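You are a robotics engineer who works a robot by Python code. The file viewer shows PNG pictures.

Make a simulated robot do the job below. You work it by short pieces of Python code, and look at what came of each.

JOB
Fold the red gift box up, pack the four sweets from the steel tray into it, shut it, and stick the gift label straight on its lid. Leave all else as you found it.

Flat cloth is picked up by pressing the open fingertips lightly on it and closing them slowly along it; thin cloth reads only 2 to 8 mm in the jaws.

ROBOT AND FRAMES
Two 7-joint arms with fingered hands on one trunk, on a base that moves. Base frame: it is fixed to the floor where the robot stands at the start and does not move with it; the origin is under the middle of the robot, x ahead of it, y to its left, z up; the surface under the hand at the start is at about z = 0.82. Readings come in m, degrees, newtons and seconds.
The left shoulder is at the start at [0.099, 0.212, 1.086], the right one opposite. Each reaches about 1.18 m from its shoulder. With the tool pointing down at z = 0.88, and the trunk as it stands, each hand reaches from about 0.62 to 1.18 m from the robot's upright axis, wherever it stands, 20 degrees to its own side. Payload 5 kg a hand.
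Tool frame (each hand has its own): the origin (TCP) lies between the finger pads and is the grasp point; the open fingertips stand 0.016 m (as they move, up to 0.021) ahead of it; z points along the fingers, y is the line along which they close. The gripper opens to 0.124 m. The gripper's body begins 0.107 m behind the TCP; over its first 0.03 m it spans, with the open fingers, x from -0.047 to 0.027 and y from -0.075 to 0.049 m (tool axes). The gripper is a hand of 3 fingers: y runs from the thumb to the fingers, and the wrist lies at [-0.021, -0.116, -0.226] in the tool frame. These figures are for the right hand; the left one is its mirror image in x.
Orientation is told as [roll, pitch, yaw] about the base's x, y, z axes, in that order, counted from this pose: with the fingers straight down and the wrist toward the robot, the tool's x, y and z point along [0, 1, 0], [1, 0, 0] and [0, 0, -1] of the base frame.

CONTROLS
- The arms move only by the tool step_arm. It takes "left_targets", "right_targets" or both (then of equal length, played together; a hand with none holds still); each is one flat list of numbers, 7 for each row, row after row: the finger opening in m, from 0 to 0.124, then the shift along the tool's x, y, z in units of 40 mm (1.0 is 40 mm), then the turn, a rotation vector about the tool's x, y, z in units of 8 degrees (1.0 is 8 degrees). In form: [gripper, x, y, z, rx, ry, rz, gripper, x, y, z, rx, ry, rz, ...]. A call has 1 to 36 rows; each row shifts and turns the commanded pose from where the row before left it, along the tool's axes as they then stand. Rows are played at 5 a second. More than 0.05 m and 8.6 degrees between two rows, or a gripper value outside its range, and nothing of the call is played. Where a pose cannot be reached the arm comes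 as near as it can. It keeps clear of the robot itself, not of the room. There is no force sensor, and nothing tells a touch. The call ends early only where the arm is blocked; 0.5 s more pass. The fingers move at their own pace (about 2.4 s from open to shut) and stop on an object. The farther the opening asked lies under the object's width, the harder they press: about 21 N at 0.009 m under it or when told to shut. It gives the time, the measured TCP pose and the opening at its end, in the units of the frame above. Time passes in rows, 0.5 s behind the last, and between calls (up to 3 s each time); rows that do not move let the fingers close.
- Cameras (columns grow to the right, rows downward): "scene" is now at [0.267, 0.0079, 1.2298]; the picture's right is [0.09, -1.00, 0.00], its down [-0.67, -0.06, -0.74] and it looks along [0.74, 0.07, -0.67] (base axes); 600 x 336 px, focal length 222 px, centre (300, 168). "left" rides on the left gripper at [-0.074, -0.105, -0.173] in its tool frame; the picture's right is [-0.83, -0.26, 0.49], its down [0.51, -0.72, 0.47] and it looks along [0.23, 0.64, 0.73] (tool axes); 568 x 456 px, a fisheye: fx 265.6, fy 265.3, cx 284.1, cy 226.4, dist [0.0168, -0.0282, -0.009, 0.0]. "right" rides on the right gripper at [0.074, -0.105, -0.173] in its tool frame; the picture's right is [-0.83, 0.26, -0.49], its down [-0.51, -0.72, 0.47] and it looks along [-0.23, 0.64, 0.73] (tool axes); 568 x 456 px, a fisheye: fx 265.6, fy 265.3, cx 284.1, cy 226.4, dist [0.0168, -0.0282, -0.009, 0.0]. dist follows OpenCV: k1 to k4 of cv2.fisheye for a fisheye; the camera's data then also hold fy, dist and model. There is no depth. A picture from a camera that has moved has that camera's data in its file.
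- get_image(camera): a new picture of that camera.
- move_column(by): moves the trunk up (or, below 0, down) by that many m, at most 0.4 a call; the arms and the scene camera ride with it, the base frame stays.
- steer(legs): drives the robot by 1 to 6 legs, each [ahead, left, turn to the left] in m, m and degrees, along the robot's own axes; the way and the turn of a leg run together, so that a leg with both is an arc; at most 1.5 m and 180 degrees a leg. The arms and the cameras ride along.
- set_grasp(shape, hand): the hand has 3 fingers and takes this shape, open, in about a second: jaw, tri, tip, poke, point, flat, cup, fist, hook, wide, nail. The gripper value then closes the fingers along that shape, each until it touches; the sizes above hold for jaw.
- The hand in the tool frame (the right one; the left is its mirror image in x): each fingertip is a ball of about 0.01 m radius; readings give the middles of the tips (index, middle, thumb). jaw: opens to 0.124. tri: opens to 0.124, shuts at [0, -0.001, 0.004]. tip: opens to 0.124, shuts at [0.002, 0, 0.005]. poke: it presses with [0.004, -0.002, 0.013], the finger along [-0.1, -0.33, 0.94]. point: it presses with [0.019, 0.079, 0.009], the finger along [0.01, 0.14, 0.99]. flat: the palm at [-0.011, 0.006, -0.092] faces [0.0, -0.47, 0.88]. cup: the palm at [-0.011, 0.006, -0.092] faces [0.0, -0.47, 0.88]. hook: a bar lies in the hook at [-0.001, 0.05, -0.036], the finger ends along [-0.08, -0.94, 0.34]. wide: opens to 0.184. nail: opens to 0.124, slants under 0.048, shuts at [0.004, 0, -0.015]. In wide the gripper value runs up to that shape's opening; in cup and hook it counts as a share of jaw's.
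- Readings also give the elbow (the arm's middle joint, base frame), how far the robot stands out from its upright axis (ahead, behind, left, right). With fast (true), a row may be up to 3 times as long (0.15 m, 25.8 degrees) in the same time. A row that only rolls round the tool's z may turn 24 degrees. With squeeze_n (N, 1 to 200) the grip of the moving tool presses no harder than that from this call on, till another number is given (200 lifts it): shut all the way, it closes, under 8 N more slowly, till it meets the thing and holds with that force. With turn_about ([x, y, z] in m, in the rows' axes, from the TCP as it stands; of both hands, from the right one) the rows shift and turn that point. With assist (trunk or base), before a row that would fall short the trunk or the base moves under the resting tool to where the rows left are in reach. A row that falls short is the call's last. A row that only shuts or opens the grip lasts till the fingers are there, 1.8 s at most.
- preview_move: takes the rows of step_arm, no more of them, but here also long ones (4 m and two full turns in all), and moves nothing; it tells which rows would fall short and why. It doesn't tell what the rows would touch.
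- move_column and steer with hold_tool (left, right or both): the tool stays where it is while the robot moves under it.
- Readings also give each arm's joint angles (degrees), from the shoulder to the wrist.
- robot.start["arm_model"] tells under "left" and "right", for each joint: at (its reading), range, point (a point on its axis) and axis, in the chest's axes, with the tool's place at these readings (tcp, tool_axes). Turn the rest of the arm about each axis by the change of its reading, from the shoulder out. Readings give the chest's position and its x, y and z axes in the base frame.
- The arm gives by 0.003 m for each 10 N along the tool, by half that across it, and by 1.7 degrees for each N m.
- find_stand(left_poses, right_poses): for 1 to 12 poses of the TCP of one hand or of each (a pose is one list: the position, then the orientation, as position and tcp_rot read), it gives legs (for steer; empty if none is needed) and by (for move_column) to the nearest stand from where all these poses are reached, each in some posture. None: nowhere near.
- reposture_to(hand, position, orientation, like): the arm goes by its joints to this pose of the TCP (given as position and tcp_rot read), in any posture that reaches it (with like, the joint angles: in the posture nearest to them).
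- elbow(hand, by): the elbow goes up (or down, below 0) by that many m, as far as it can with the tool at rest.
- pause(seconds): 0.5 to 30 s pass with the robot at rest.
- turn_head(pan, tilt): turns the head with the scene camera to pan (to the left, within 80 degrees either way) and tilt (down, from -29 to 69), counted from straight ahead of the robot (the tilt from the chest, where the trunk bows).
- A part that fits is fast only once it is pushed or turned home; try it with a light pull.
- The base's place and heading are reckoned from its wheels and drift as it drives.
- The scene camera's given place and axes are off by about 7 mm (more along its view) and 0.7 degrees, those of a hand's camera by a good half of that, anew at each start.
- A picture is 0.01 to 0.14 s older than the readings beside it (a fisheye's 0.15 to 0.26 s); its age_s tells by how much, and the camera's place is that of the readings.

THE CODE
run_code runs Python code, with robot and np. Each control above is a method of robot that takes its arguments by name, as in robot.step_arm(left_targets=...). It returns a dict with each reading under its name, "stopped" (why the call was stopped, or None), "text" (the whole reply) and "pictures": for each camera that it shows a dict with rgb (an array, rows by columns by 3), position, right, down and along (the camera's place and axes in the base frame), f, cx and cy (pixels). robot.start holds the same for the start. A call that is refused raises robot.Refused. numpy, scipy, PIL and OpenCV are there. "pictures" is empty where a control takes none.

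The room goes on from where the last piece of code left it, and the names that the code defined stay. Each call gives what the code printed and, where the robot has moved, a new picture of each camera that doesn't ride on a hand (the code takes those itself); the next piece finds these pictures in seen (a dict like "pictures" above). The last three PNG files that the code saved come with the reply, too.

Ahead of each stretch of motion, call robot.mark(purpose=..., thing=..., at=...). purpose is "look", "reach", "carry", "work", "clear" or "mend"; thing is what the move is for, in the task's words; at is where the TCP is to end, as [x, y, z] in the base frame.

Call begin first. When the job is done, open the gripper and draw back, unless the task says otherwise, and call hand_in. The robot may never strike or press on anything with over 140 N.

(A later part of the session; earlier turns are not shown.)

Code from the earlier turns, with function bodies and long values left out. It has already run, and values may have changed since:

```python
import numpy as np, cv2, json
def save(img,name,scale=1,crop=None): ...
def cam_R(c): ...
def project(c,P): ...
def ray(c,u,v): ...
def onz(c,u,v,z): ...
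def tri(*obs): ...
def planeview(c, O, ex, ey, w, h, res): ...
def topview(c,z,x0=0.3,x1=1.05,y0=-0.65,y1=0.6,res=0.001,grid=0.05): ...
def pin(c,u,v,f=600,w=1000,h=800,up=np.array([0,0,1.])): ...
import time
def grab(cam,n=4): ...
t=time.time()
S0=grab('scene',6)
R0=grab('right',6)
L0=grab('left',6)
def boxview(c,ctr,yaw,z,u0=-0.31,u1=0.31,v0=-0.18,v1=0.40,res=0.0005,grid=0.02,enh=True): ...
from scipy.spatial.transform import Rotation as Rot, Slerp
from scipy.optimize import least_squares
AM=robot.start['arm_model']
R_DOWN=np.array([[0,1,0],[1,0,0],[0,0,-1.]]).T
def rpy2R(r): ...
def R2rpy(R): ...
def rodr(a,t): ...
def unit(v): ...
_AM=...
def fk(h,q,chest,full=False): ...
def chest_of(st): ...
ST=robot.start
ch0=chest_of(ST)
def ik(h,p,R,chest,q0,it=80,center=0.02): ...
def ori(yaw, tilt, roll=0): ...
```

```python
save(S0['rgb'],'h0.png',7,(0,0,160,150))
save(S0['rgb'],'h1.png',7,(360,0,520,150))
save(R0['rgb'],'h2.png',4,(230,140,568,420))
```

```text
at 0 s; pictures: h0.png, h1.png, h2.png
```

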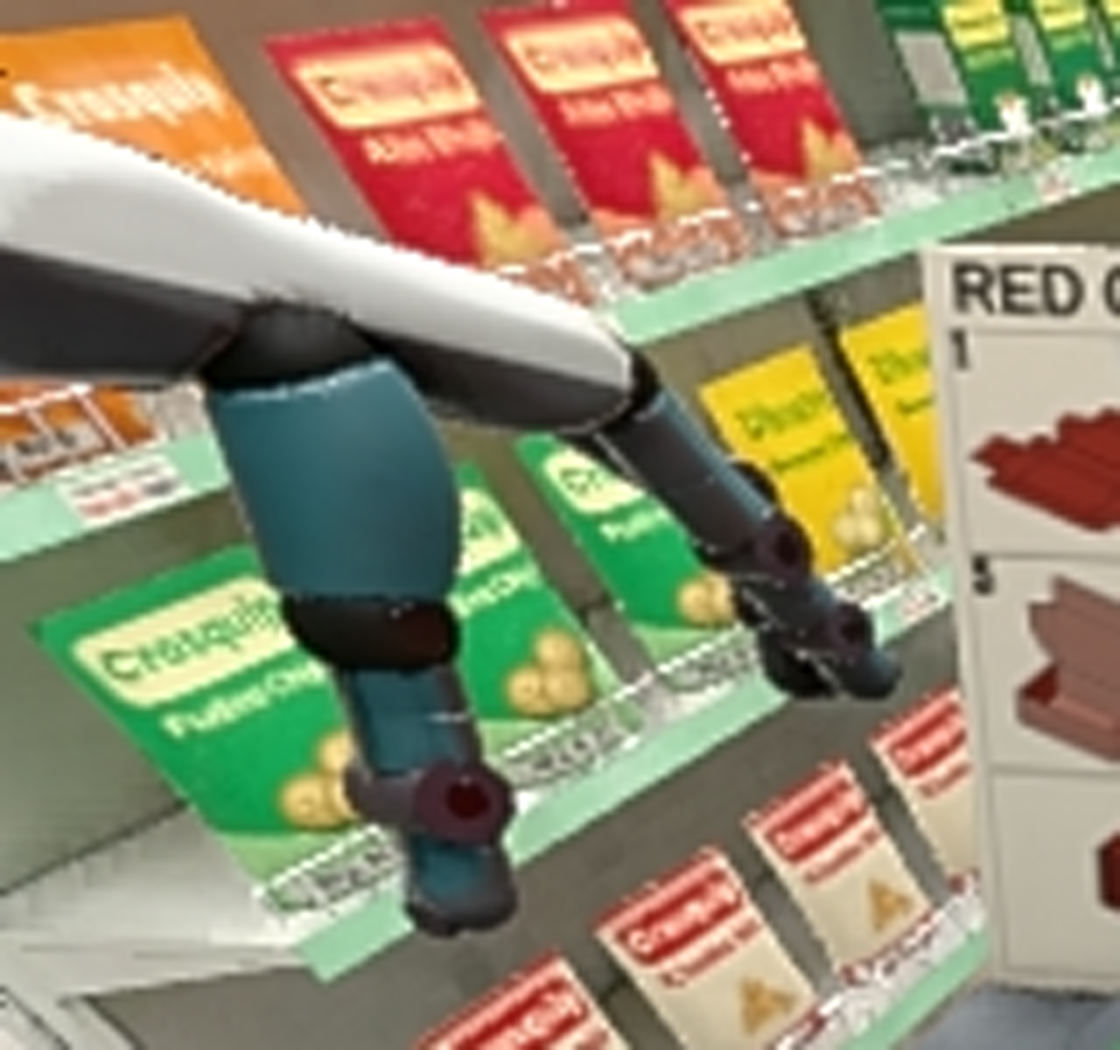

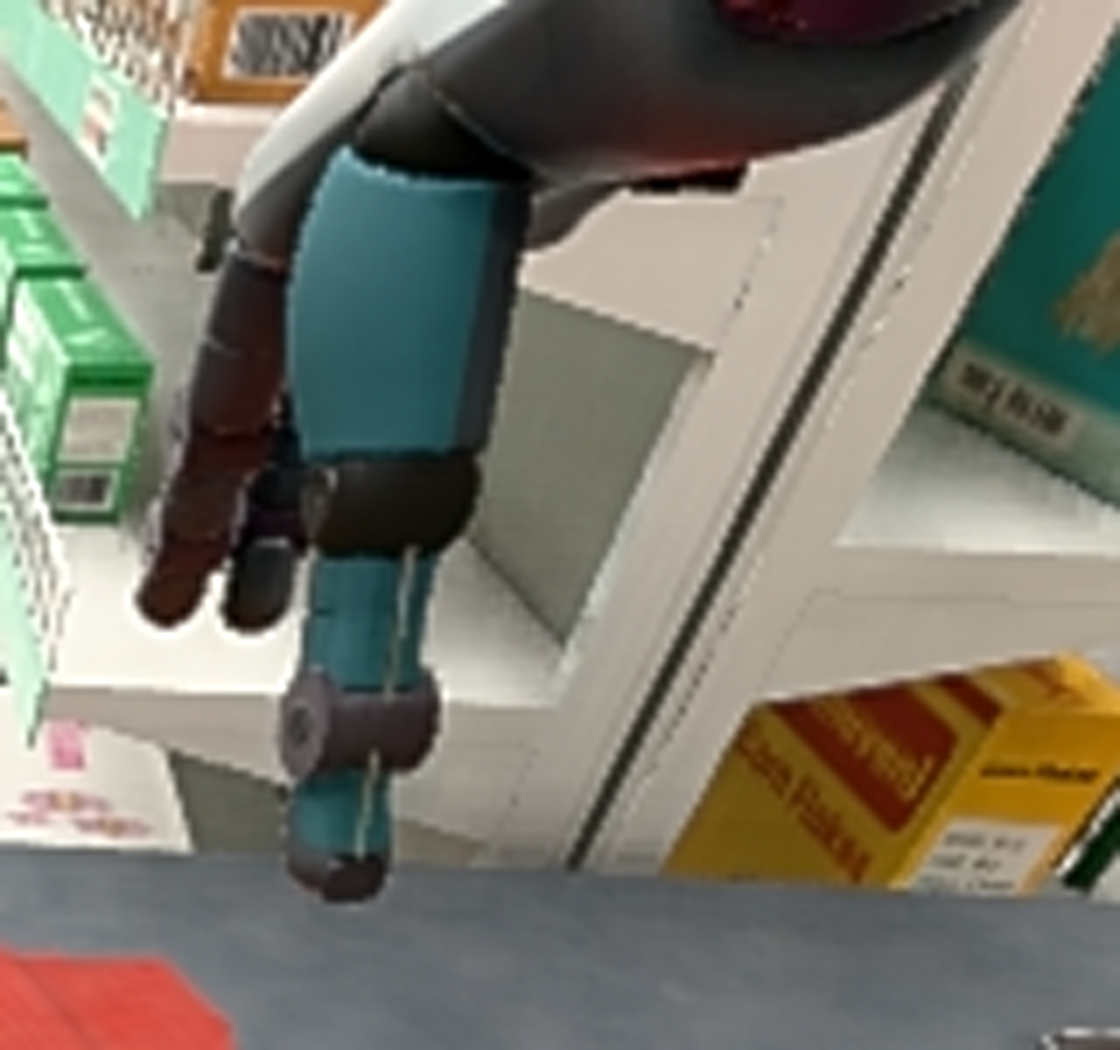

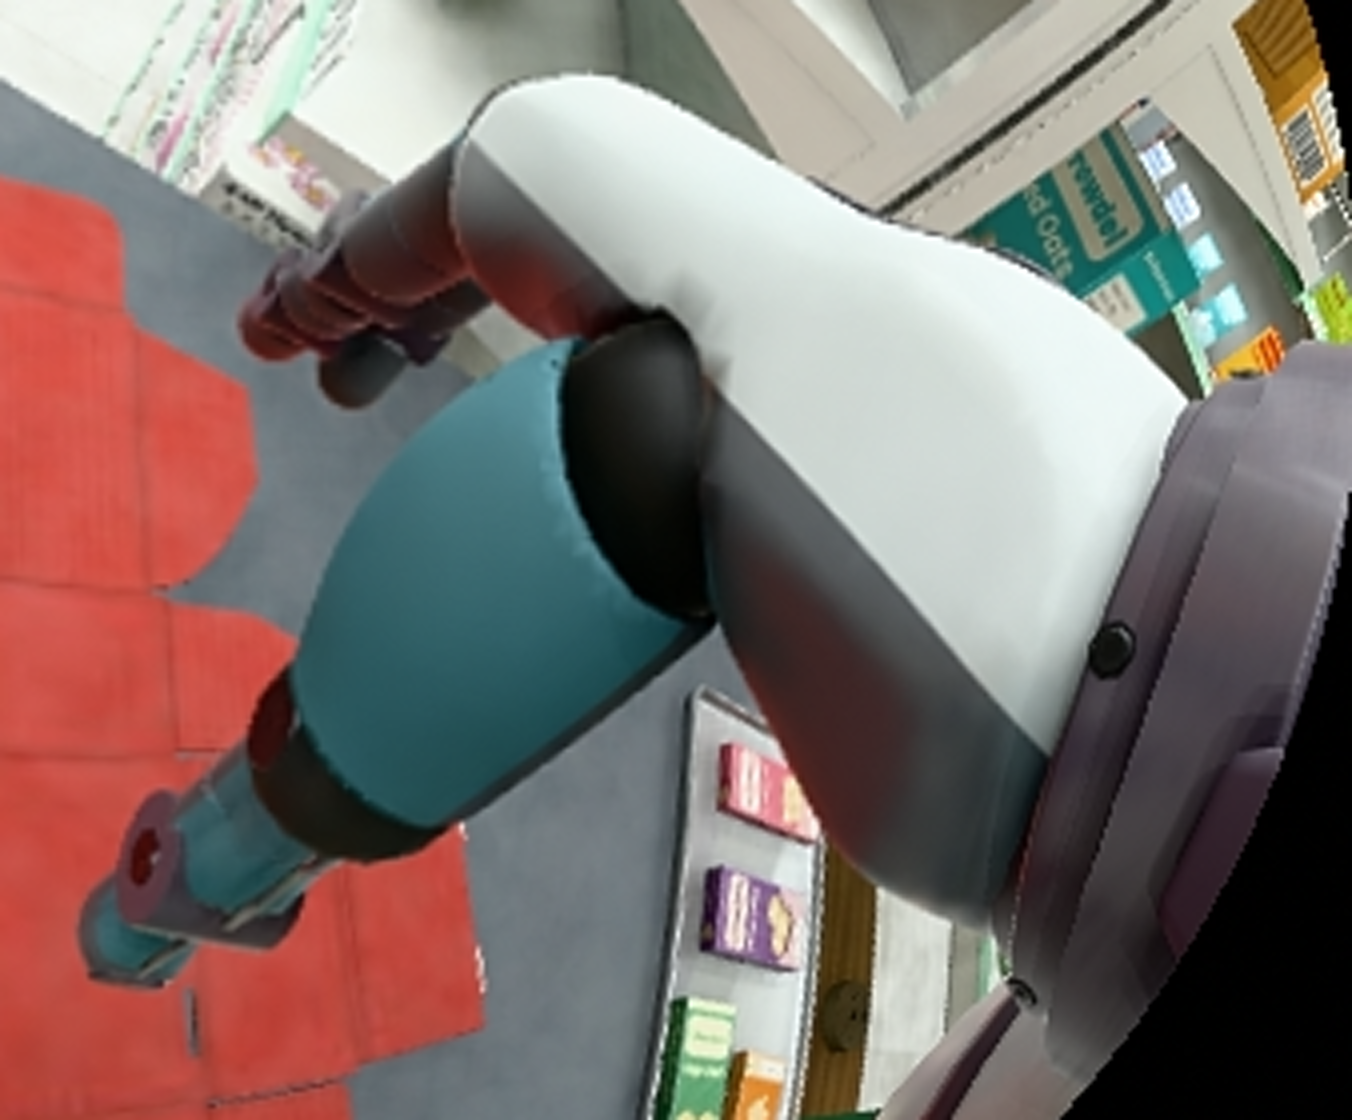

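```python
def pose(h,st=None):
    st=st or ST
    return np.array(st[h+'_position']),rpy2R(st[h+'_tcp_rot'])
def to_tool(h,P,st=None):
    p,R=pose(h,st); return (np.asarray(P)-p)@R
def from_tool(h,P,st=None):
    p,R=pose(h,st); return np.asarray(P)@R.T+p
def on_toolx(h,c,u,v,x,st=None):
    p,R=pose(h,st); o=(c['position']-p)@R; d=ray(c,u,v)@R; return o+d*(x-o[0])/d[0]
for h,c in(('left',L0),('right',R0)):
    T=from_tool(h,ST[h+'_fingertips'])
    print(h,'scene',project(S0,T).round(1).tolist(),'hand',project(c,T).round(1).tolist())
for n,(a,b) in dict(ip=((265.8,355),(402.9,104)),mcp=((297.5,320),(405.4,70.3))).items():
    P,e=tri((R0,*a),(S0,*b)); print(n,to_tool('right',P).round(4),e)
for n,uv,x in [('dip',(121.9,90.4),-0.021),('pip',(112.1,78.3),-0.023),('mcp',(89.3,55),-0.02),('tip',(124.5,96),-0.0094),('ip',(66.4,114.3),-0.013),('tm',(60.7,90.3),-0.014),('tt',(66,127),0),('cmc',(44,50),0)]:
    print(n,on_toolx('left',S0,*uv,x).round(4))
def toolview(h,c,x,st=None,res=0.0003,y0=-0.16,y1=0.16,z0=-0.22,z1=0.04):
    p,R=pose(h,st); O=p+R@np.array([x,y0,z0])
    im=planeview(c,O,R[:,1],R[:,2],y1-y0,z1-z0,res).copy()
    ov=im.copy()
    for y in np.arange(y0,y1,0.02):
        q=int((y-y0)/res); cv2.line(ov,(q,0),(q,im.shape[0]),(255,255,0),1); cv2.putText(im,'%d'%round(y*1000),(q+2,12),0,0.4,(255,0,0),1)
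    for z in np.arange(z0,z1,0.02):
        r=int((z-z0)/res); cv2.line(ov,(0,r),(im.shape[1],r),(255,255,0),1); cv2.putText(im,'%d'%round(z*1000),(2,r-2),0,0.4,(255,0,0),1)
    return cv2.addWeighted(im,0.7,ov,0.3,0)
save(toolview('left',S0,-0.008),'tv0.png'); save(toolview('right',R0,0.008),'tv1.png')
```

```text
left scene [[125.4, 95.3], [115.6, 95.5], [69.2, 126.9]] hand [[271.5, 214.3], [251.8, 228.3], [307.9, 365.5]]
right scene [[384.1, 82.5], [395.9, 83.1], [407.7, 118.0]] hand [[296.3, 215.6], [315.5, 227.1], [258.4, 364.5]]
ip [ 0.0098 -0.0682 -0.0185] [0.0031 0.0031]
mcp [ 0.0173 -0.0559 -0.0624] [0.0025 0.0025]
dip [-0.021   0.0579 -0.0147]
pip [-0.023   0.0485 -0.0452]
mcp [-0.02    0.0312 -0.0958]
tip [-0.0094  0.0684  0.0037]
ip [-0.013  -0.0706 -0.0245]
tm [-0.014  -0.053  -0.0615]
tt [ 0.     -0.0767 -0.001 ]
cmc [ 0.     -0.0238 -0.1181]
at 0 s; pictures: tv0.png, tv1.png
```

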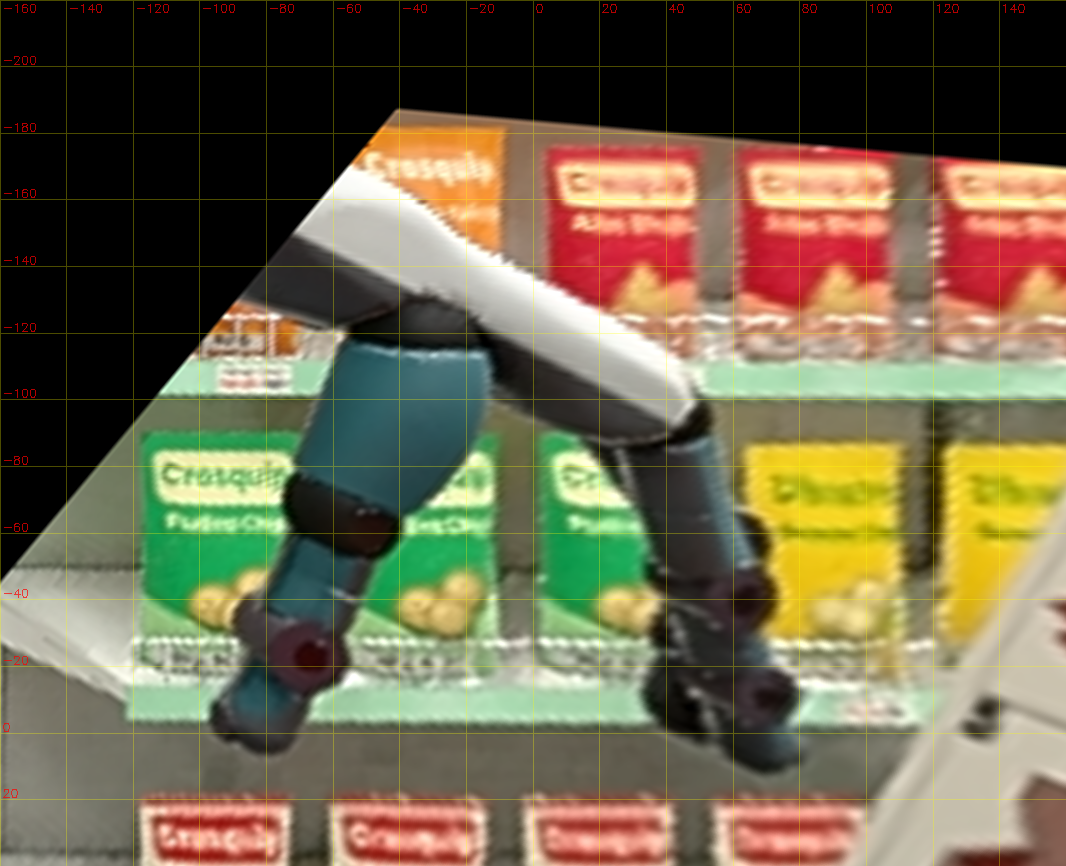

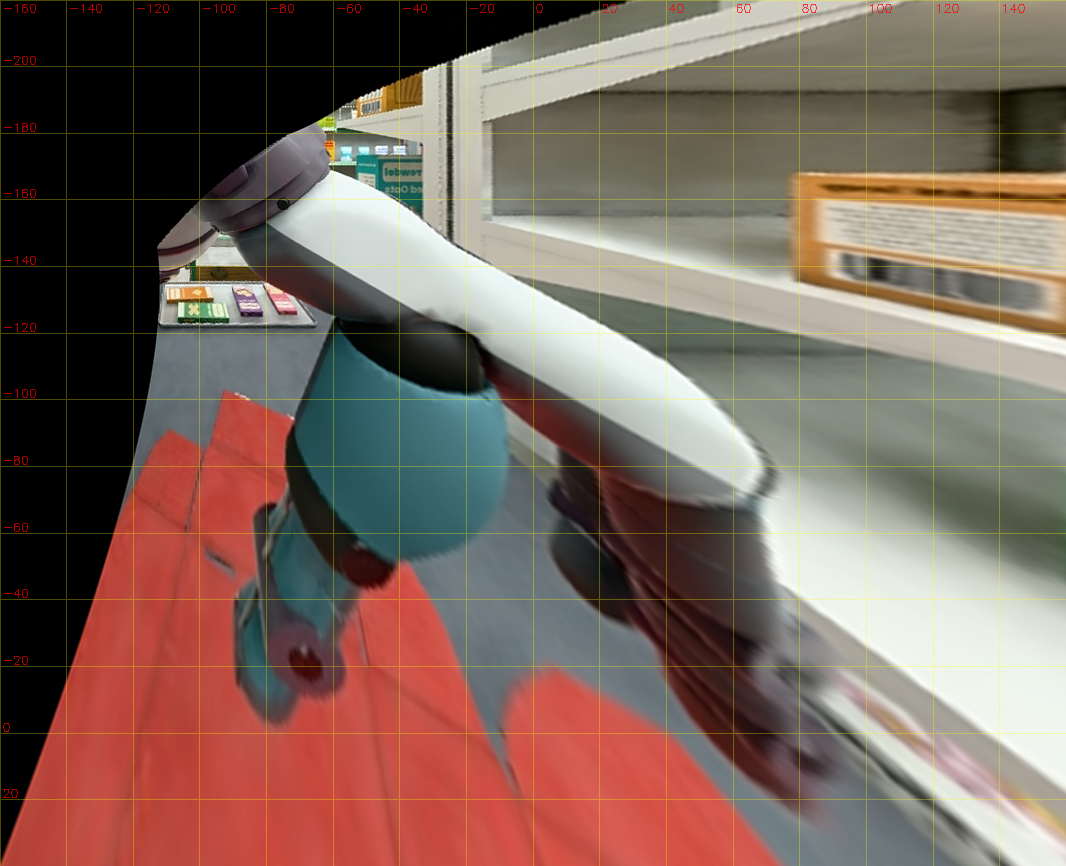

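```python
ZT=0.8185
def hand_pts(h,g):
    # spheres (tool frame) of the jaw shape at opening g; returns centres, radii, labels
    s=1 if h=='right' else -1; C=[];Rr=[];Lb=[]
    yt=g/2+0.01
    for x0,x1,nm in((0.012,0.009,'index'),(-0.016,-0.016,'middle')):
        m=np.array([x0,0.040,-0.092]); dy=yt-0.040; t=np.array([x1,yt,-0.092+np.sqrt(0.1015**2-dy**2)])
        for k,f in enumerate(np.linspace(1,0,11)):
            C.append(m+(t-m)*f); Rr.append(0.010 if k==0 else (0.0115 if k<5 else 0.013)); Lb.append(nm+('tip' if k==0 else str(k)))
    m=np.array([0,-0.032,-0.116]); dy=-yt+0.032; t=np.array([0,-yt,-0.116+np.sqrt(0.1235**2-dy**2)])
    for k,f in enumerate(np.linspace(1,0,13)):
        C.append(m+(t-m)*f); Rr.append([0.010,0.011,0.0135,0.0135,0.012,0.013,0.015,0.018,0.021,0.022,0.022,0.022,0.022][k]); Lb.append('thumb'+('tip' if k==0 else str(k)))
    for f in np.linspace(0,1,8):
        for x in(0.012,-0.005,-0.022-0.008*f):
            C.append([x,0.036-0.106*f,-0.100-0.058*f]); Rr.append(0.015+0.004*f); Lb.append('palm')
    C+= [[-0.015,-0.085,-0.168],[-0.021,-0.095,-0.195],[-0.021,-0.116,-0.226],[0.074,-0.105,-0.178],[0.04,-0.105,-0.185]]; Rr+=[0.04,0.048,0.062,0.025,0.025]; Lb+=['flange','flange','wrist','cam','cam']
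    C=np.array(C,float); C[:,0]*=s
    return C,np.array(Rr),Lb
def tip(h,g,name):
    C,r,Lb=hand_pts(h,g)
    if name=='fingers': return (C[Lb.index('indextip')]+C[Lb.index('middletip')])/2
    return C[Lb.index(name+'tip')]
# ---- blank model
HL,HW,HH=0.1285,0.077,0.076
def Tm(R=np.eye(3),p=(0,0,0)):
    T=np.eye(4); T[:3,:3]=R; T[:3,3]=p; return T
def hinge(pt,axis,deg):
    R=rodr(unit(axis),np.radians(deg)); pt=np.array(pt,float); return Tm(R,pt-R@pt)
def mir(P): return [(-a,b) for a,b in P]
POLY={'base':[(-HL,-HW),(HL,-HW),(HL,HW),(-HL,HW)],
 'F':[(-.125,-HW),(-.125,-.153),(.125,-.153),(.125,-HW)],'B':[(-.125,HW),(-.125,.153),(.125,.153),(.125,HW)],
 'lid':[(-.118,.153),(-.118,.303),(.118,.303),(.118,.153)],
 'tuck':[(-.115,.303),(-.112,.360),(-.108,.368),(-.100,.372),(.100,.372),(.108,.368),(.112,.360),(.115,.303)],
 'eBR':[(.125,.080),(.198,.080),(.198,.134),(.174,.147),(.125,.151)],
 'oR':[(HL,-HW),(.205,-HW),(.205,HW),(HL,HW)],'sR':[(.205,-.074),(.211,-.074),(.211,.074),(.205,.074)],
 'iR':[(.211,-.073),(.285,-.070),(.285,.070),(.211,.073)],
 'dR':[(.118,.155),(.140,.163),(.160,.180),(.175,.200),(.184,.218),(.184,.272),(.118,.296)]}
POLY['eFR']=[(a,-b) for a,b in POLY['eBR']]
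for k in('eB','eF','o','s','i','d'): POLY[k+'L']=mir(POLY[k+'R'])
ANG0={k:0. for k in POLY if k!='base'}
def boxT(ctr,yaw,z=None,pitch=0,pv=0):
    y=np.radians(yaw); R=np.array([[np.sin(y),np.cos(y),0],[-np.cos(y),np.sin(y),0],[0,0,1]])
    return Tm(R,[ctr[0],ctr[1],(ZT+0.001) if z is None else z])@hinge([0,pv,0],[1,0,0],pitch)
def panelsT(T,A):
    a=dict(ANG0); a.update(A); M={'base':T}
    M['F']=T@hinge([0,-HW,0],[-1,0,0],a['F']); M['B']=T@hinge([0,HW,0],[1,0,0],a['B'])
    M['lid']=M['B']@hinge([0,.153,0],[1,0,0],a['lid']); M['tuck']=M['lid']@hinge([0,.303,0],[1,0,0],a['tuck'])
    for S,s in(('R',1),('L',-1)):
        ax=[0,-s,0]
        M['eB'+S]=M['B']@hinge([s*.125,0,0],ax,a['eB'+S]); M['eF'+S]=M['F']@hinge([s*.125,0,0],ax,a['eF'+S])
        M['d'+S]=M['lid']@hinge([s*.118,0,0],ax,a['d'+S])
        M['o'+S]=T@hinge([s*HL,0,0],ax,a['o'+S]); M['s'+S]=M['o'+S]@hinge([s*.205,0,0],ax,a['s'+S]); M['i'+S]=M['s'+S]@hinge([s*.211,0,0],ax,a['i'+S])
    return M
def xf(T,P): return np.asarray(P,float)@T[:3,:3].T+T[:3,3]
def poly3(k): return np.array([(a,b,0) for a,b in POLY[k]])
def dist_poly(k,T,P):
    Q=(P-T[:3,3])@T[:3,:3]; V=np.array(POLY[k]); W=np.roll(V,-1,0); E=W-V
    D=Q[:,None,:2]-V[None]; t=np.clip((D*E).sum(-1)/(E*E).sum(-1),0,1)
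    d2=np.linalg.norm(D-t[...,None]*E,axis=-1).min(1)
    cr=E[None,:,0]*D[...,1]-E[None,:,1]*D[...,0]; ins=(cr>=0).all(1)|(cr<=0).all(1)
    return np.hypot(np.where(ins,0,d2),Q[:,2])
XE=0.425
def dist_box(P,lo,hi):
    d=np.maximum(np.array(lo)-P,P-np.array(hi)); return np.linalg.norm(np.maximum(d,0),axis=1)+np.minimum(d.max(1),0)
def obstacles(): return {'table':([XE,-0.85,ZT-0.03],[1.0,0.57,ZT]),'disp':([0.585,0.29,ZT],[0.71,0.43,ZT+0.085]),'card':([0.795,0.125,ZT],[0.99,0.55,1.09]),'tray':([0.49,-0.80,ZT],[0.87,-0.57,ZT+0.035])}
def clear(h,p,R,g,M=None,other=None,thr=0.008,skip=()):
    C,r,Lb=hand_pts(h,g); P=C@R.T+p; out=[]
    items=[(n,dist_box(P,*b)-r) for n,b in obstacles().items()]
    if M: items+=[(k,dist_poly(k,M[k],P)-r-0.0008) for k in M]
    if other is not None:
        h2,p2,R2,g2=other; C2,r2,_=hand_pts(h2,g2); P2=C2@R2.T+p2
        items.append(('otherhand',(np.linalg.norm(P[:,None]-P2[None],axis=-1)-r2[None]).min(1)-r))
    for n,d in items:
        if n in skip: continue
        i=d.argmin()
        if d[i]<(thr if n!='otherhand' else 0.035): out.append('%s/%s:%.0f'%(n,Lb[i],d[i]*1000))
    return out
def draw_box(c,M,scale=3,crop=None,img=None,col=(0,255,255),keys=None):
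    im=c['rgb']; x0=y0=0
    if crop: x0,y0,x1,y1=crop; im=im[y0:y1,x0:x1]
    im=cv2.resize(im,None,fx=scale,fy=scale,interpolation=cv2.INTER_CUBIC) if img is None else img
    for k in (keys or M):
        V=xf(M[k],poly3(k)); W=np.roll(V,-1,0)
        for a,b in zip(V,W):
            n=max(2,int(np.linalg.norm(a-b)/0.006))
            uv=(project(c,np.linspace(a,b,n))-[x0,y0]+0.5-PC)*scale-0.5
            for q in uv:
                if abs(q).max()<5000: cv2.circle(im,(int(round(q[0])),int(round(q[1]))),1,col,-1)
    return im
PC=0.0
def frame(z,y):
    z=unit(z); y=np.asarray(y,float); y=unit(y-z*(y@z)); return np.array([np.cross(y,z),y,z]).T
def at(h,g,name,P,R): return np.asarray(P)-R@tip(h,g,name)
def ik_path(h,poses,chest,q0):
    q=np.array(q0,float); out=[]
    for p,R in poses:
        q,e,ea=ik(h,p,R,chest,q,it=40); out.append((q.copy(),e,ea))
    return out
def interp(a,b,n):
    rv=Rot.from_matrix(a[1].T@b[1]).as_rotvec()
    return [(a[0]+(b[0]-a[0])*t,a[1]@Rot.from_rotvec(rv*t).as_matrix()) for t in np.linspace(0,1,n+1)[1:]]
stand=np.array([-0.21,-0.14,0]); ch=(ch0[0]+stand,ch0[1])
Tb=boxT([0.47,-0.14],0)
def test(h,keys,ch,start):
    q=ST[h+'_joint angles']; cur=start
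    for nm,p,R in keys:
        res=ik_path(h,interp(cur,(p,R),8),ch,q); q=res[-1][0]; cur=(p,R)
        el=fk(h,q,ch,True)[2][3]
        print(h,nm,'maxerr %.3f %.1f'%(max(r[1] for r in res),max(r[2] for r in res)),q.round(0),'elbow',el.round(2))
pl,Rl=pose('left'); pr,Rr_=pose('right')
T0=boxT([0.573,-0.138],22)
test('left',[('drag0',xf(T0,[-.02,-.066,.014]),ori(-68,0)),('drag1',xf(Tb,[-.02,-.066,.014]),ori(-90,0)),('hold',xf(Tb,[-.12,.01,.014]),ori(-90,0)),('holdlean',xf(Tb,[-.12,.01,.014]),Rot.from_euler('y',-30,degrees=True).as_matrix()@ori(-90,0))],ch,(pl+stand,Rl))
Rpu=ori(-90,-98)
ks=[('mid',xf(Tb,[.3,.1,.15]),ori(-45,-50)),('pre',at('right',.124,'fingers',xf(Tb,[.22,.128,.014]),Rpu),Rpu),('in',at('right',.124,'fingers',xf(Tb,[.10,.128,.014]),Rpu),Rpu)]
for a in(45,90,120):
    Rk=Rot.from_euler('y',-min(a,80),degrees=True).as_matrix()@Rpu
    ks.append(('a%d'%a,at('right',.124,'fingers',xf(panelsT(Tb,{'B':a})['B'],[.10,.128,-.012]),Rk),Rk))
test('right',ks,ch,(pr+stand,Rr_))
```

```text
left drag0 maxerr 0.000 0.0 [106.  39. -67. 108.  80. -67.  -4.] elbow [0.26 0.34 0.96]
left drag1 maxerr 0.000 0.0 [104.  44. -66. 117.  93. -69. -23.] elbow [0.23 0.38 0.96]
left hold maxerr 0.000 0.0 [103.  49. -63. 106. 101. -74. -39.] elbow [0.2  0.41 0.97]
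left holdlean maxerr 0.000 0.0 [ 94.  57. -58. 124.  75. -56. -39.] elbow [0.14 0.46 0.95]
right mid maxerr 0.000 0.0 [ 134.   50.  -88.   77.  106. -102.   75.] elbow [ 0.22 -0.7   1.13]
right pre maxerr 0.000 0.0 [ 86.  50. -38.  81. 120. -83. 110.] elbow [ 0.16 -0.71  0.9 ]
right in maxerr 0.000 0.0 [ 87.  44. -41.  88. 114. -75. 119.] elbow [ 0.19 -0.67  0.88]
right a45 maxerr 0.000 0.0 [ 64.  41. -20. 106.  96. -60.  88.] elbow [ 0.09 -0.66  0.78]
right a90 maxerr 0.000 0.0 [ 49.  29.  -4. 112.  94. -56.  50.] elbow [ 0.02 -0.58  0.69]
right a120 maxerr 0.000 0.0 [ 46.  30.  -2. 116.  93. -55.  51.] elbow [-0.01 -0.59  0.68]
at 0 s; pictures: none, as the robot has not moved
```

```python
PICS=[]
robot.mark(purpose='look',thing='steel tray with the sweets and the room to the right',at=list(ST['right_position']))
ST=robot.turn_head(pan=-62,tilt=45)
print(ST['text'])
S1=grab('scene',3); PICS+= [S0,R0,L0,S1]
save(S1['rgb'],'s1.png',3)
```

```text
time: 1.8
left_position: [0.661, 0.4727, 1.0075]
left_tcp_rot: [0.0, 0.0, 0.0]
left_width: 0.1234
left_shape: jaw
left_fingertips: [[-0.0094, 0.0717, 0.0033], [0.0157, 0.0714, 0.0048], [0.0005, -0.0716, 0.0019]]
left_joint angles: [72.4, 56.0, 4.8, 116.2, 60.1, -107.2, 19.9]
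left_elbow: [0.283, 0.6104, 0.893]
right_position: [0.6543, -0.1294, 1.0612]
right_tcp_rot: [0.0, 0.0, 0.0]
right_width: 0.1237
right_shape: jaw
right_fingertips: [[0.0089, 0.0707, 0.0039], [-0.0148, 0.0723, 0.0048], [0.0006, -0.0723, 0.0025]]
right_joint angles: [113.1, 40.2, -44.9, 125.4, 62.6, -115.2, 63.9]
right_elbow: [0.4773, -0.5004, 1.025]
trunk travel left (down, up): [-0.275, 0.288]
robot x, y, heading: [0.0027, 0.0013, 0.0]
stands out: [0.757, 0.297, 0.703, 0.594]
chest position: [0.0828, -0.0011, 1.0974]
chest axes: [[0.8074, 0.0, -0.59], [0.0, 1.0, 0.0], [0.59, 0.0, 0.8074]]
head pan, tilt: [-62.0, 44.9]
at 2 s; pictures: scene, s1.png
```

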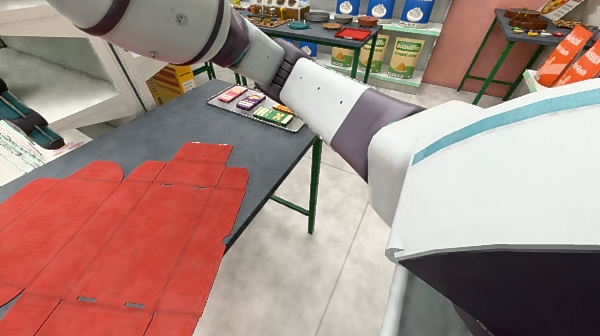

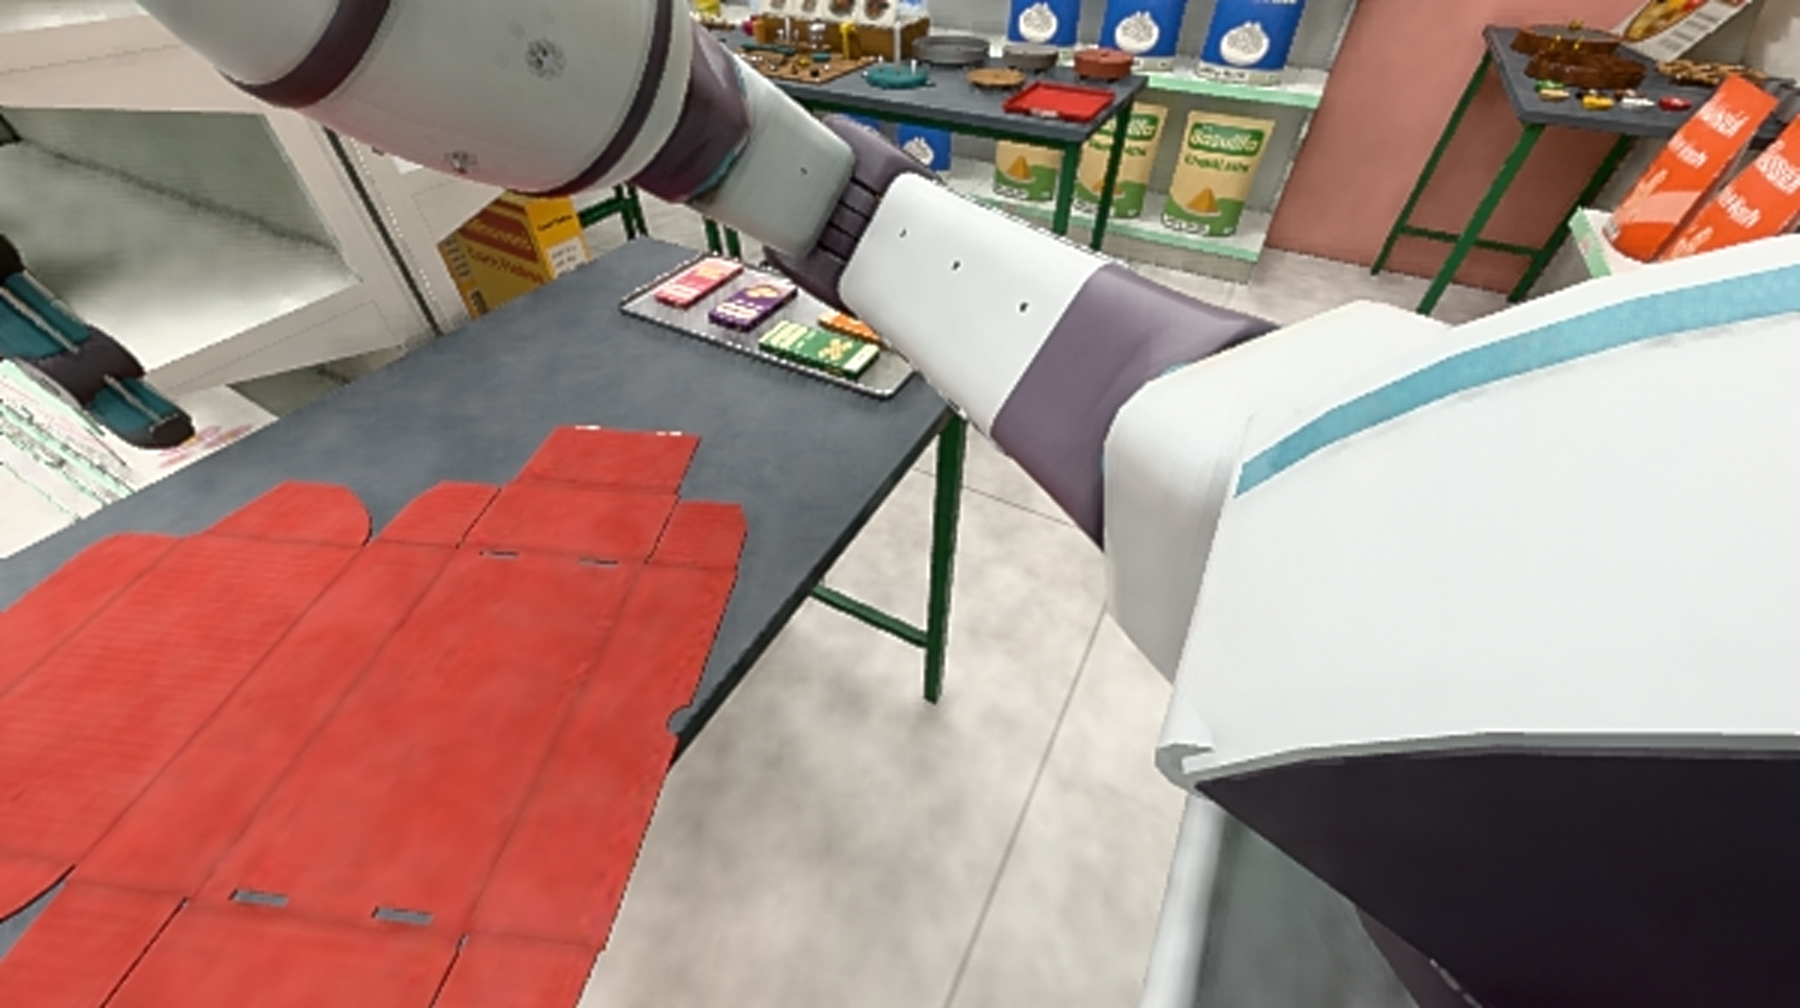

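```python
def rep(st,full=False):
    print('t',st['time'],'stopped:',st['stopped'])
    for h in('left','right'):
        print(' ',h,st[h+'_position'],st[h+'_tcp_rot'],'w',st[h+'_width'],'q',np.round(st[h+'_joint angles']).tolist(),'el',st[h+'_elbow'])
        if full: print('     tips',st[h+'_fingertips'])
robot.mark(purpose='reach',thing='red gift box (flat blank)',at=[0.45,0.33,1.0075])
ST=robot.steer(legs=[[-0.21,-0.14,0]])
print(ST['text'])
ST=robot.turn_head(pan=0,tilt=40)
rep(ST)
S2=grab('scene',4); R2=grab('right',3); L2=grab('left',3); PICS+=[S2,R2,L2]
save(S2['rgb'],'s.png',3); save(np.hstack([L2['rgb'],R2['rgb']]),'lr.png',1.6)
```

```text
time: 8.0
left_position: [0.5367, 0.3875, 1.0068]
left_tcp_rot: [0.0, 0.0, 0.0]
left_width: 0.1238
left_shape: jaw
left_fingertips: [[-0.0094, 0.0717, 0.0033], [0.0157, 0.0714, 0.0048], [0.0005, -0.0716, 0.0019]]
left_joint angles: [72.4, 56.0, 4.8, 116.2, 60.1, -107.2, 19.9]
left_elbow: [0.1612, 0.525, 0.8923]
right_position: [0.5286, -0.213, 1.0613]
right_tcp_rot: [0.0, 0.0, 0.0]
right_width: 0.1238
right_shape: jaw
right_fingertips: [[0.0089, 0.0707, 0.0039], [-0.0148, 0.0723, 0.0048], [0.0006, -0.0723, 0.0025]]
right_joint angles: [113.0, 40.2, -44.9, 125.4, 62.6, -115.2, 63.9]
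right_elbow: [0.3509, -0.5882, 1.0241]
trunk travel left (down, up): [-0.275, 0.288]
robot x, y, heading: [-0.1236, -0.0831, -0.0]
stands out: [0.757, 0.297, 0.703, 0.594]
chest position: [-0.0415, -0.0841, 1.0992]
chest axes: [[0.8074, -0.0001, -0.59], [0.0001, 1.0, 0.0], [0.59, 0.0, 0.8074]]
head pan, tilt: [-62.0, 44.9]
stopped in leg 1: the robot was blocked (the scanner: something stands in the base's way); the commanded pose is now the measured one
t 9.7 stopped: None
  left [0.5367, 0.3875, 1.0068] [0.0, 0.0, 0.0] w 0.1238 q [72.0, 56.0, 5.0, 116.0, 60.0, -107.0, 20.0] el [0.1612, 0.525, 0.8923]
  right [0.5286, -0.213, 1.0613] [0.0, 0.0, 0.0] w 0.1238 q [113.0, 40.0, -45.0, 125.0, 63.0, -115.0, 64.0] el [0.3522, -0.5865, 1.0277]
at 10 s; pictures: scene, s.png, lr.png
```

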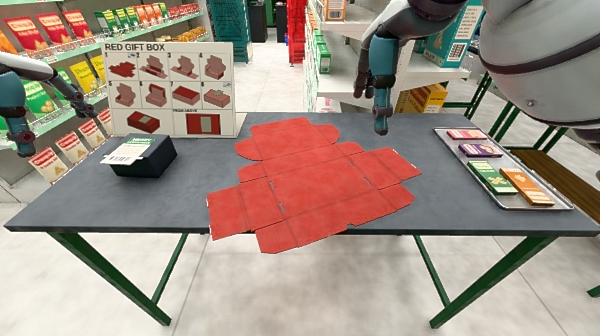

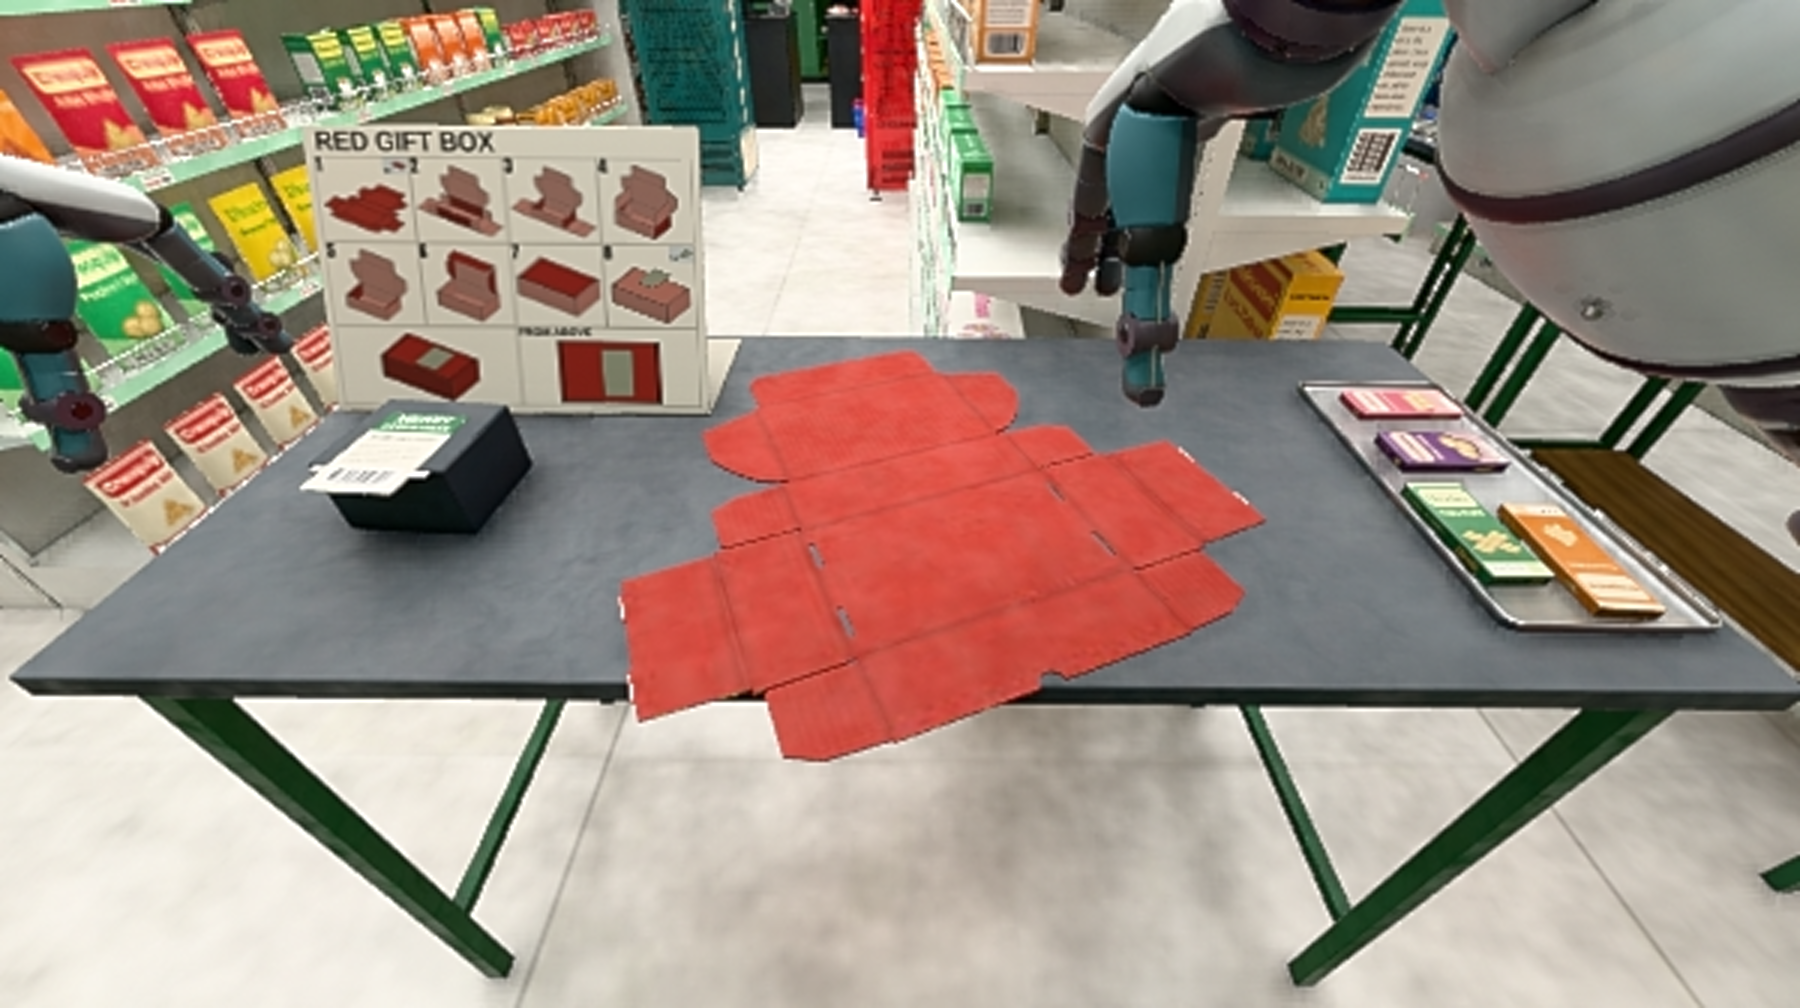

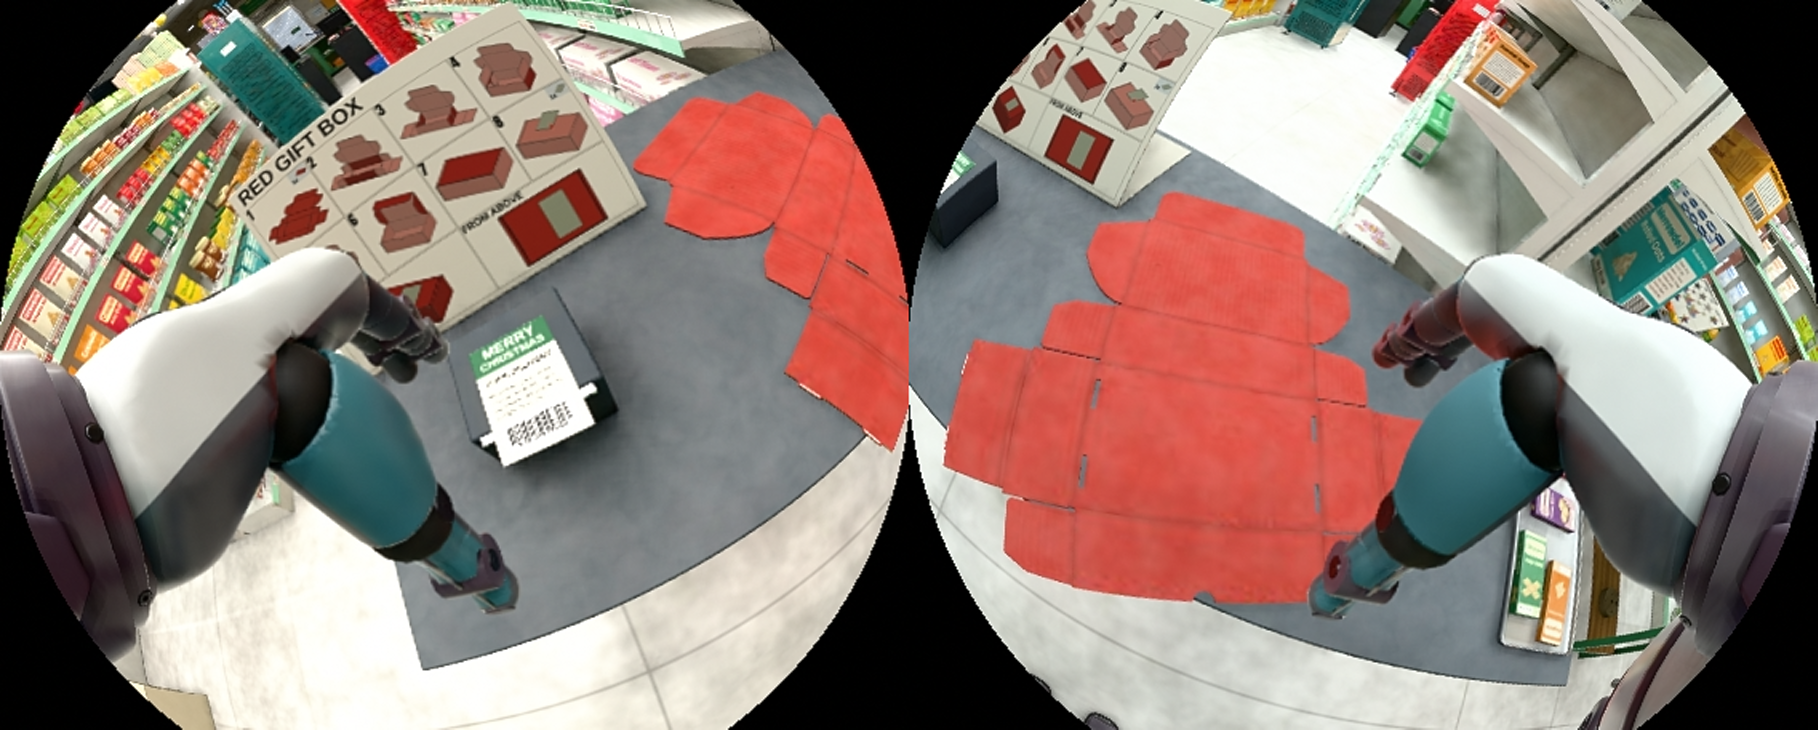

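```python
from scipy.ndimage import map_coordinates
CAL={k:np.zeros(6) for k in('scene','left','right')}
def cal(c,x=None):
    x=CAL[c['cam']] if x is None else x
    if 'raw' in c: c=c['raw']
    R=cam_R(c); U,_,Vt=np.linalg.svd(R); R=U@Vt
    d=dict(c); d['raw']=c; d['position']=c['position']+R.T@x[:3]; R2=Rot.from_rotvec(x[3:]).as_matrix()@R
    d['right'],d['down'],d['along']=R2; return d
def redness(c):
    a=c['rgb'].astype(float); return cv2.GaussianBlur((a[...,0]-a[...,1]),(0,0),0.6)
half=[(0,.372),(.100,.372),(.108,.368),(.112,.360),(.115,.303),(.118,.296),(.184,.272),(.184,.218),(.175,.200),(.160,.180),(.140,.163),None,(.150,.149),(.174,.147),(.198,.134),(.198,.080),None,(.211,.073),(.285,.070),(.285,.057),None,(.285,.022),(.285,-.022),None,(.285,-.057),(.285,-.070),(.211,-.073),None,(.198,-.080),(.198,-.134),(.174,-.147),(.125,-.151),(.125,-.153),(.015,-.153)]
EP=[];EN=[];EI=[]
for s in(1,-1):
    for j,(a,b) in enumerate(zip(half[:-1],half[1:])):
        if a is None or b is None: continue
        a=np.array([s*a[0],a[1],0]);b=np.array([s*b[0],b[1],0]); Ln=np.linalg.norm(b-a)
        if Ln<0.012: continue
        t=(b-a)/Ln; n=s*np.array([-t[1],t[0],0])
        for f in np.arange(0.005,Ln-0.004,0.006): EP.append(a+t*f); EN.append(n); EI.append(j)
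EP=np.array(EP);EN=np.array(EN);EI=np.array(EI)
def find_edges(c,P,N,Tg,rng=4,img=None,minc=25):
    img=redness(c) if img is None else img
    uv=project(c,P); t=project(c,P+Tg*0.002)-uv; t/=np.linalg.norm(t,axis=1,keepdims=True)+1e-9
    n=np.c_[-t[:,1],t[:,0]]; sg=np.sign(((project(c,P+N*0.002)-uv)*n).sum(1)); n*=sg[:,None]
    s=np.arange(-rng,rng+0.01,0.25); Q=uv[:,None]+s[None,:,None]*n[:,None]
    V=map_coordinates(img,[Q[...,1],Q[...,0]],order=1,cval=np.nan)
    G=V[:,:-6]-V[:,6:]; ok=np.isfinite(G).all(1); G=np.nan_to_num(G)
    k=G.argmax(1); gm=G.max(1); W=np.clip(G-0.6*gm[:,None],0,None)*(np.abs(np.arange(G.shape[1])[None]-k[:,None])<7)
    sp=(W*s[3:-3]).sum(1)/(W.sum(1)+1e-9); ok&=(gm>minc)&(k>0)&(k<G.shape[1]-1)
    if c.get('model')=='fisheye': ok&=np.hypot(uv[:,0]-284,uv[:,1]-228)<270
    return uv+sp[:,None]*n,n,ok
for c in PICS: c.setdefault('cam','scene')
stand_of=[0,0,0,0,1,1,1]
def unpack(x):
    Cx={'scene':x[0:6],'left':x[6:12],'right':x[12:18]}
    Ts=[boxT(x[18:20],x[20],x[21]),boxT(x[18:20]+x[23:25],x[20]+x[25],x[21])]
    return Cx,Ts,x[22]
x=np.r_[np.zeros(18),0.575,-0.142,22.3,0.82,1.0,0,0,0]
ETg=np.c_[-EN[:,1],EN[:,0],EN[:,2]]
for it,rng in enumerate((7,4,3,2.5)):
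    Cx,Ts,sc=unpack(x); obs=[]
    for c,k in zip(PICS,stand_of):
        T=Ts[k]; obs.append(find_edges(cal(c,Cx[c['cam']]),xf(T,EP*sc),EN@T[:3,:3].T,ETg@T[:3,:3].T,rng))
    def res(x,split=False):
        Cx,Ts,sc=unpack(x); r=[]
        for c,k,(q,n,ok) in zip(PICS,stand_of,obs):
            r.append((((project(cal(c,Cx[c['cam']]),xf(Ts[k],EP*sc))-q)*n).sum(1))[ok]/0.5/3)
        if split: return r
        pr=np.r_[x[0:3]/0.0045,x[3:6]/0.008,x[6:9]/0.0026,x[9:12]/0.0045,x[12:15]/0.0026,x[15:18]/0.0045,x[23:25]/0.003,x[25]/0.3]
        r=np.concatenate(r); r=np.sign(r)*np.sqrt(0.25*np.log1p(r**2/0.25))
        return np.r_[r,pr]
    x=least_squares(res,x,x_scale=np.r_[np.ones(20)*0.003,0.3,0.003,0.01,0.003,0.003,0.3]).x
print(x.round(4)); print([(len(r),round(float(np.median(abs(r))*1.5),2)) for r in res(x,True)])
XC=x.copy(); Cx,Ts,sc=unpack(x)
for k in CAL: CAL[k]=Cx[k].copy()
save(draw_box(cal(S2),panelsT(Ts[1],{}),5,(190,100,440,270)),'a.png'); save(draw_box(cal(R2),panelsT(Ts[1],{}),3.5,(0,100,340,400)),'b.png')
```

```text
[ 3.00000e-03 -2.50000e-03  4.90000e-03 -2.00000e-03  5.00000e-04
  8.00000e-03  1.10000e-03  2.00000e-04 -1.00000e-03  2.30000e-03
 -2.10000e-03 -8.00000e-04 -2.50000e-03 -3.60000e-03 -1.00000e-04
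  7.00000e-04 -1.70000e-03 -6.50000e-03  5.79100e-01 -1.42400e-01
  2.24733e+01  8.21400e-01  9.97000e-01  1.00000e-03  7.00000e-04
  1.07900e-01]
[(266, 0.16), (176, 0.18), (71, 0.11), (149, 0.1), (266, 0.13), (225, 0.17), (137, 0.11)]
at 10 s; pictures: a.png, b.png
```

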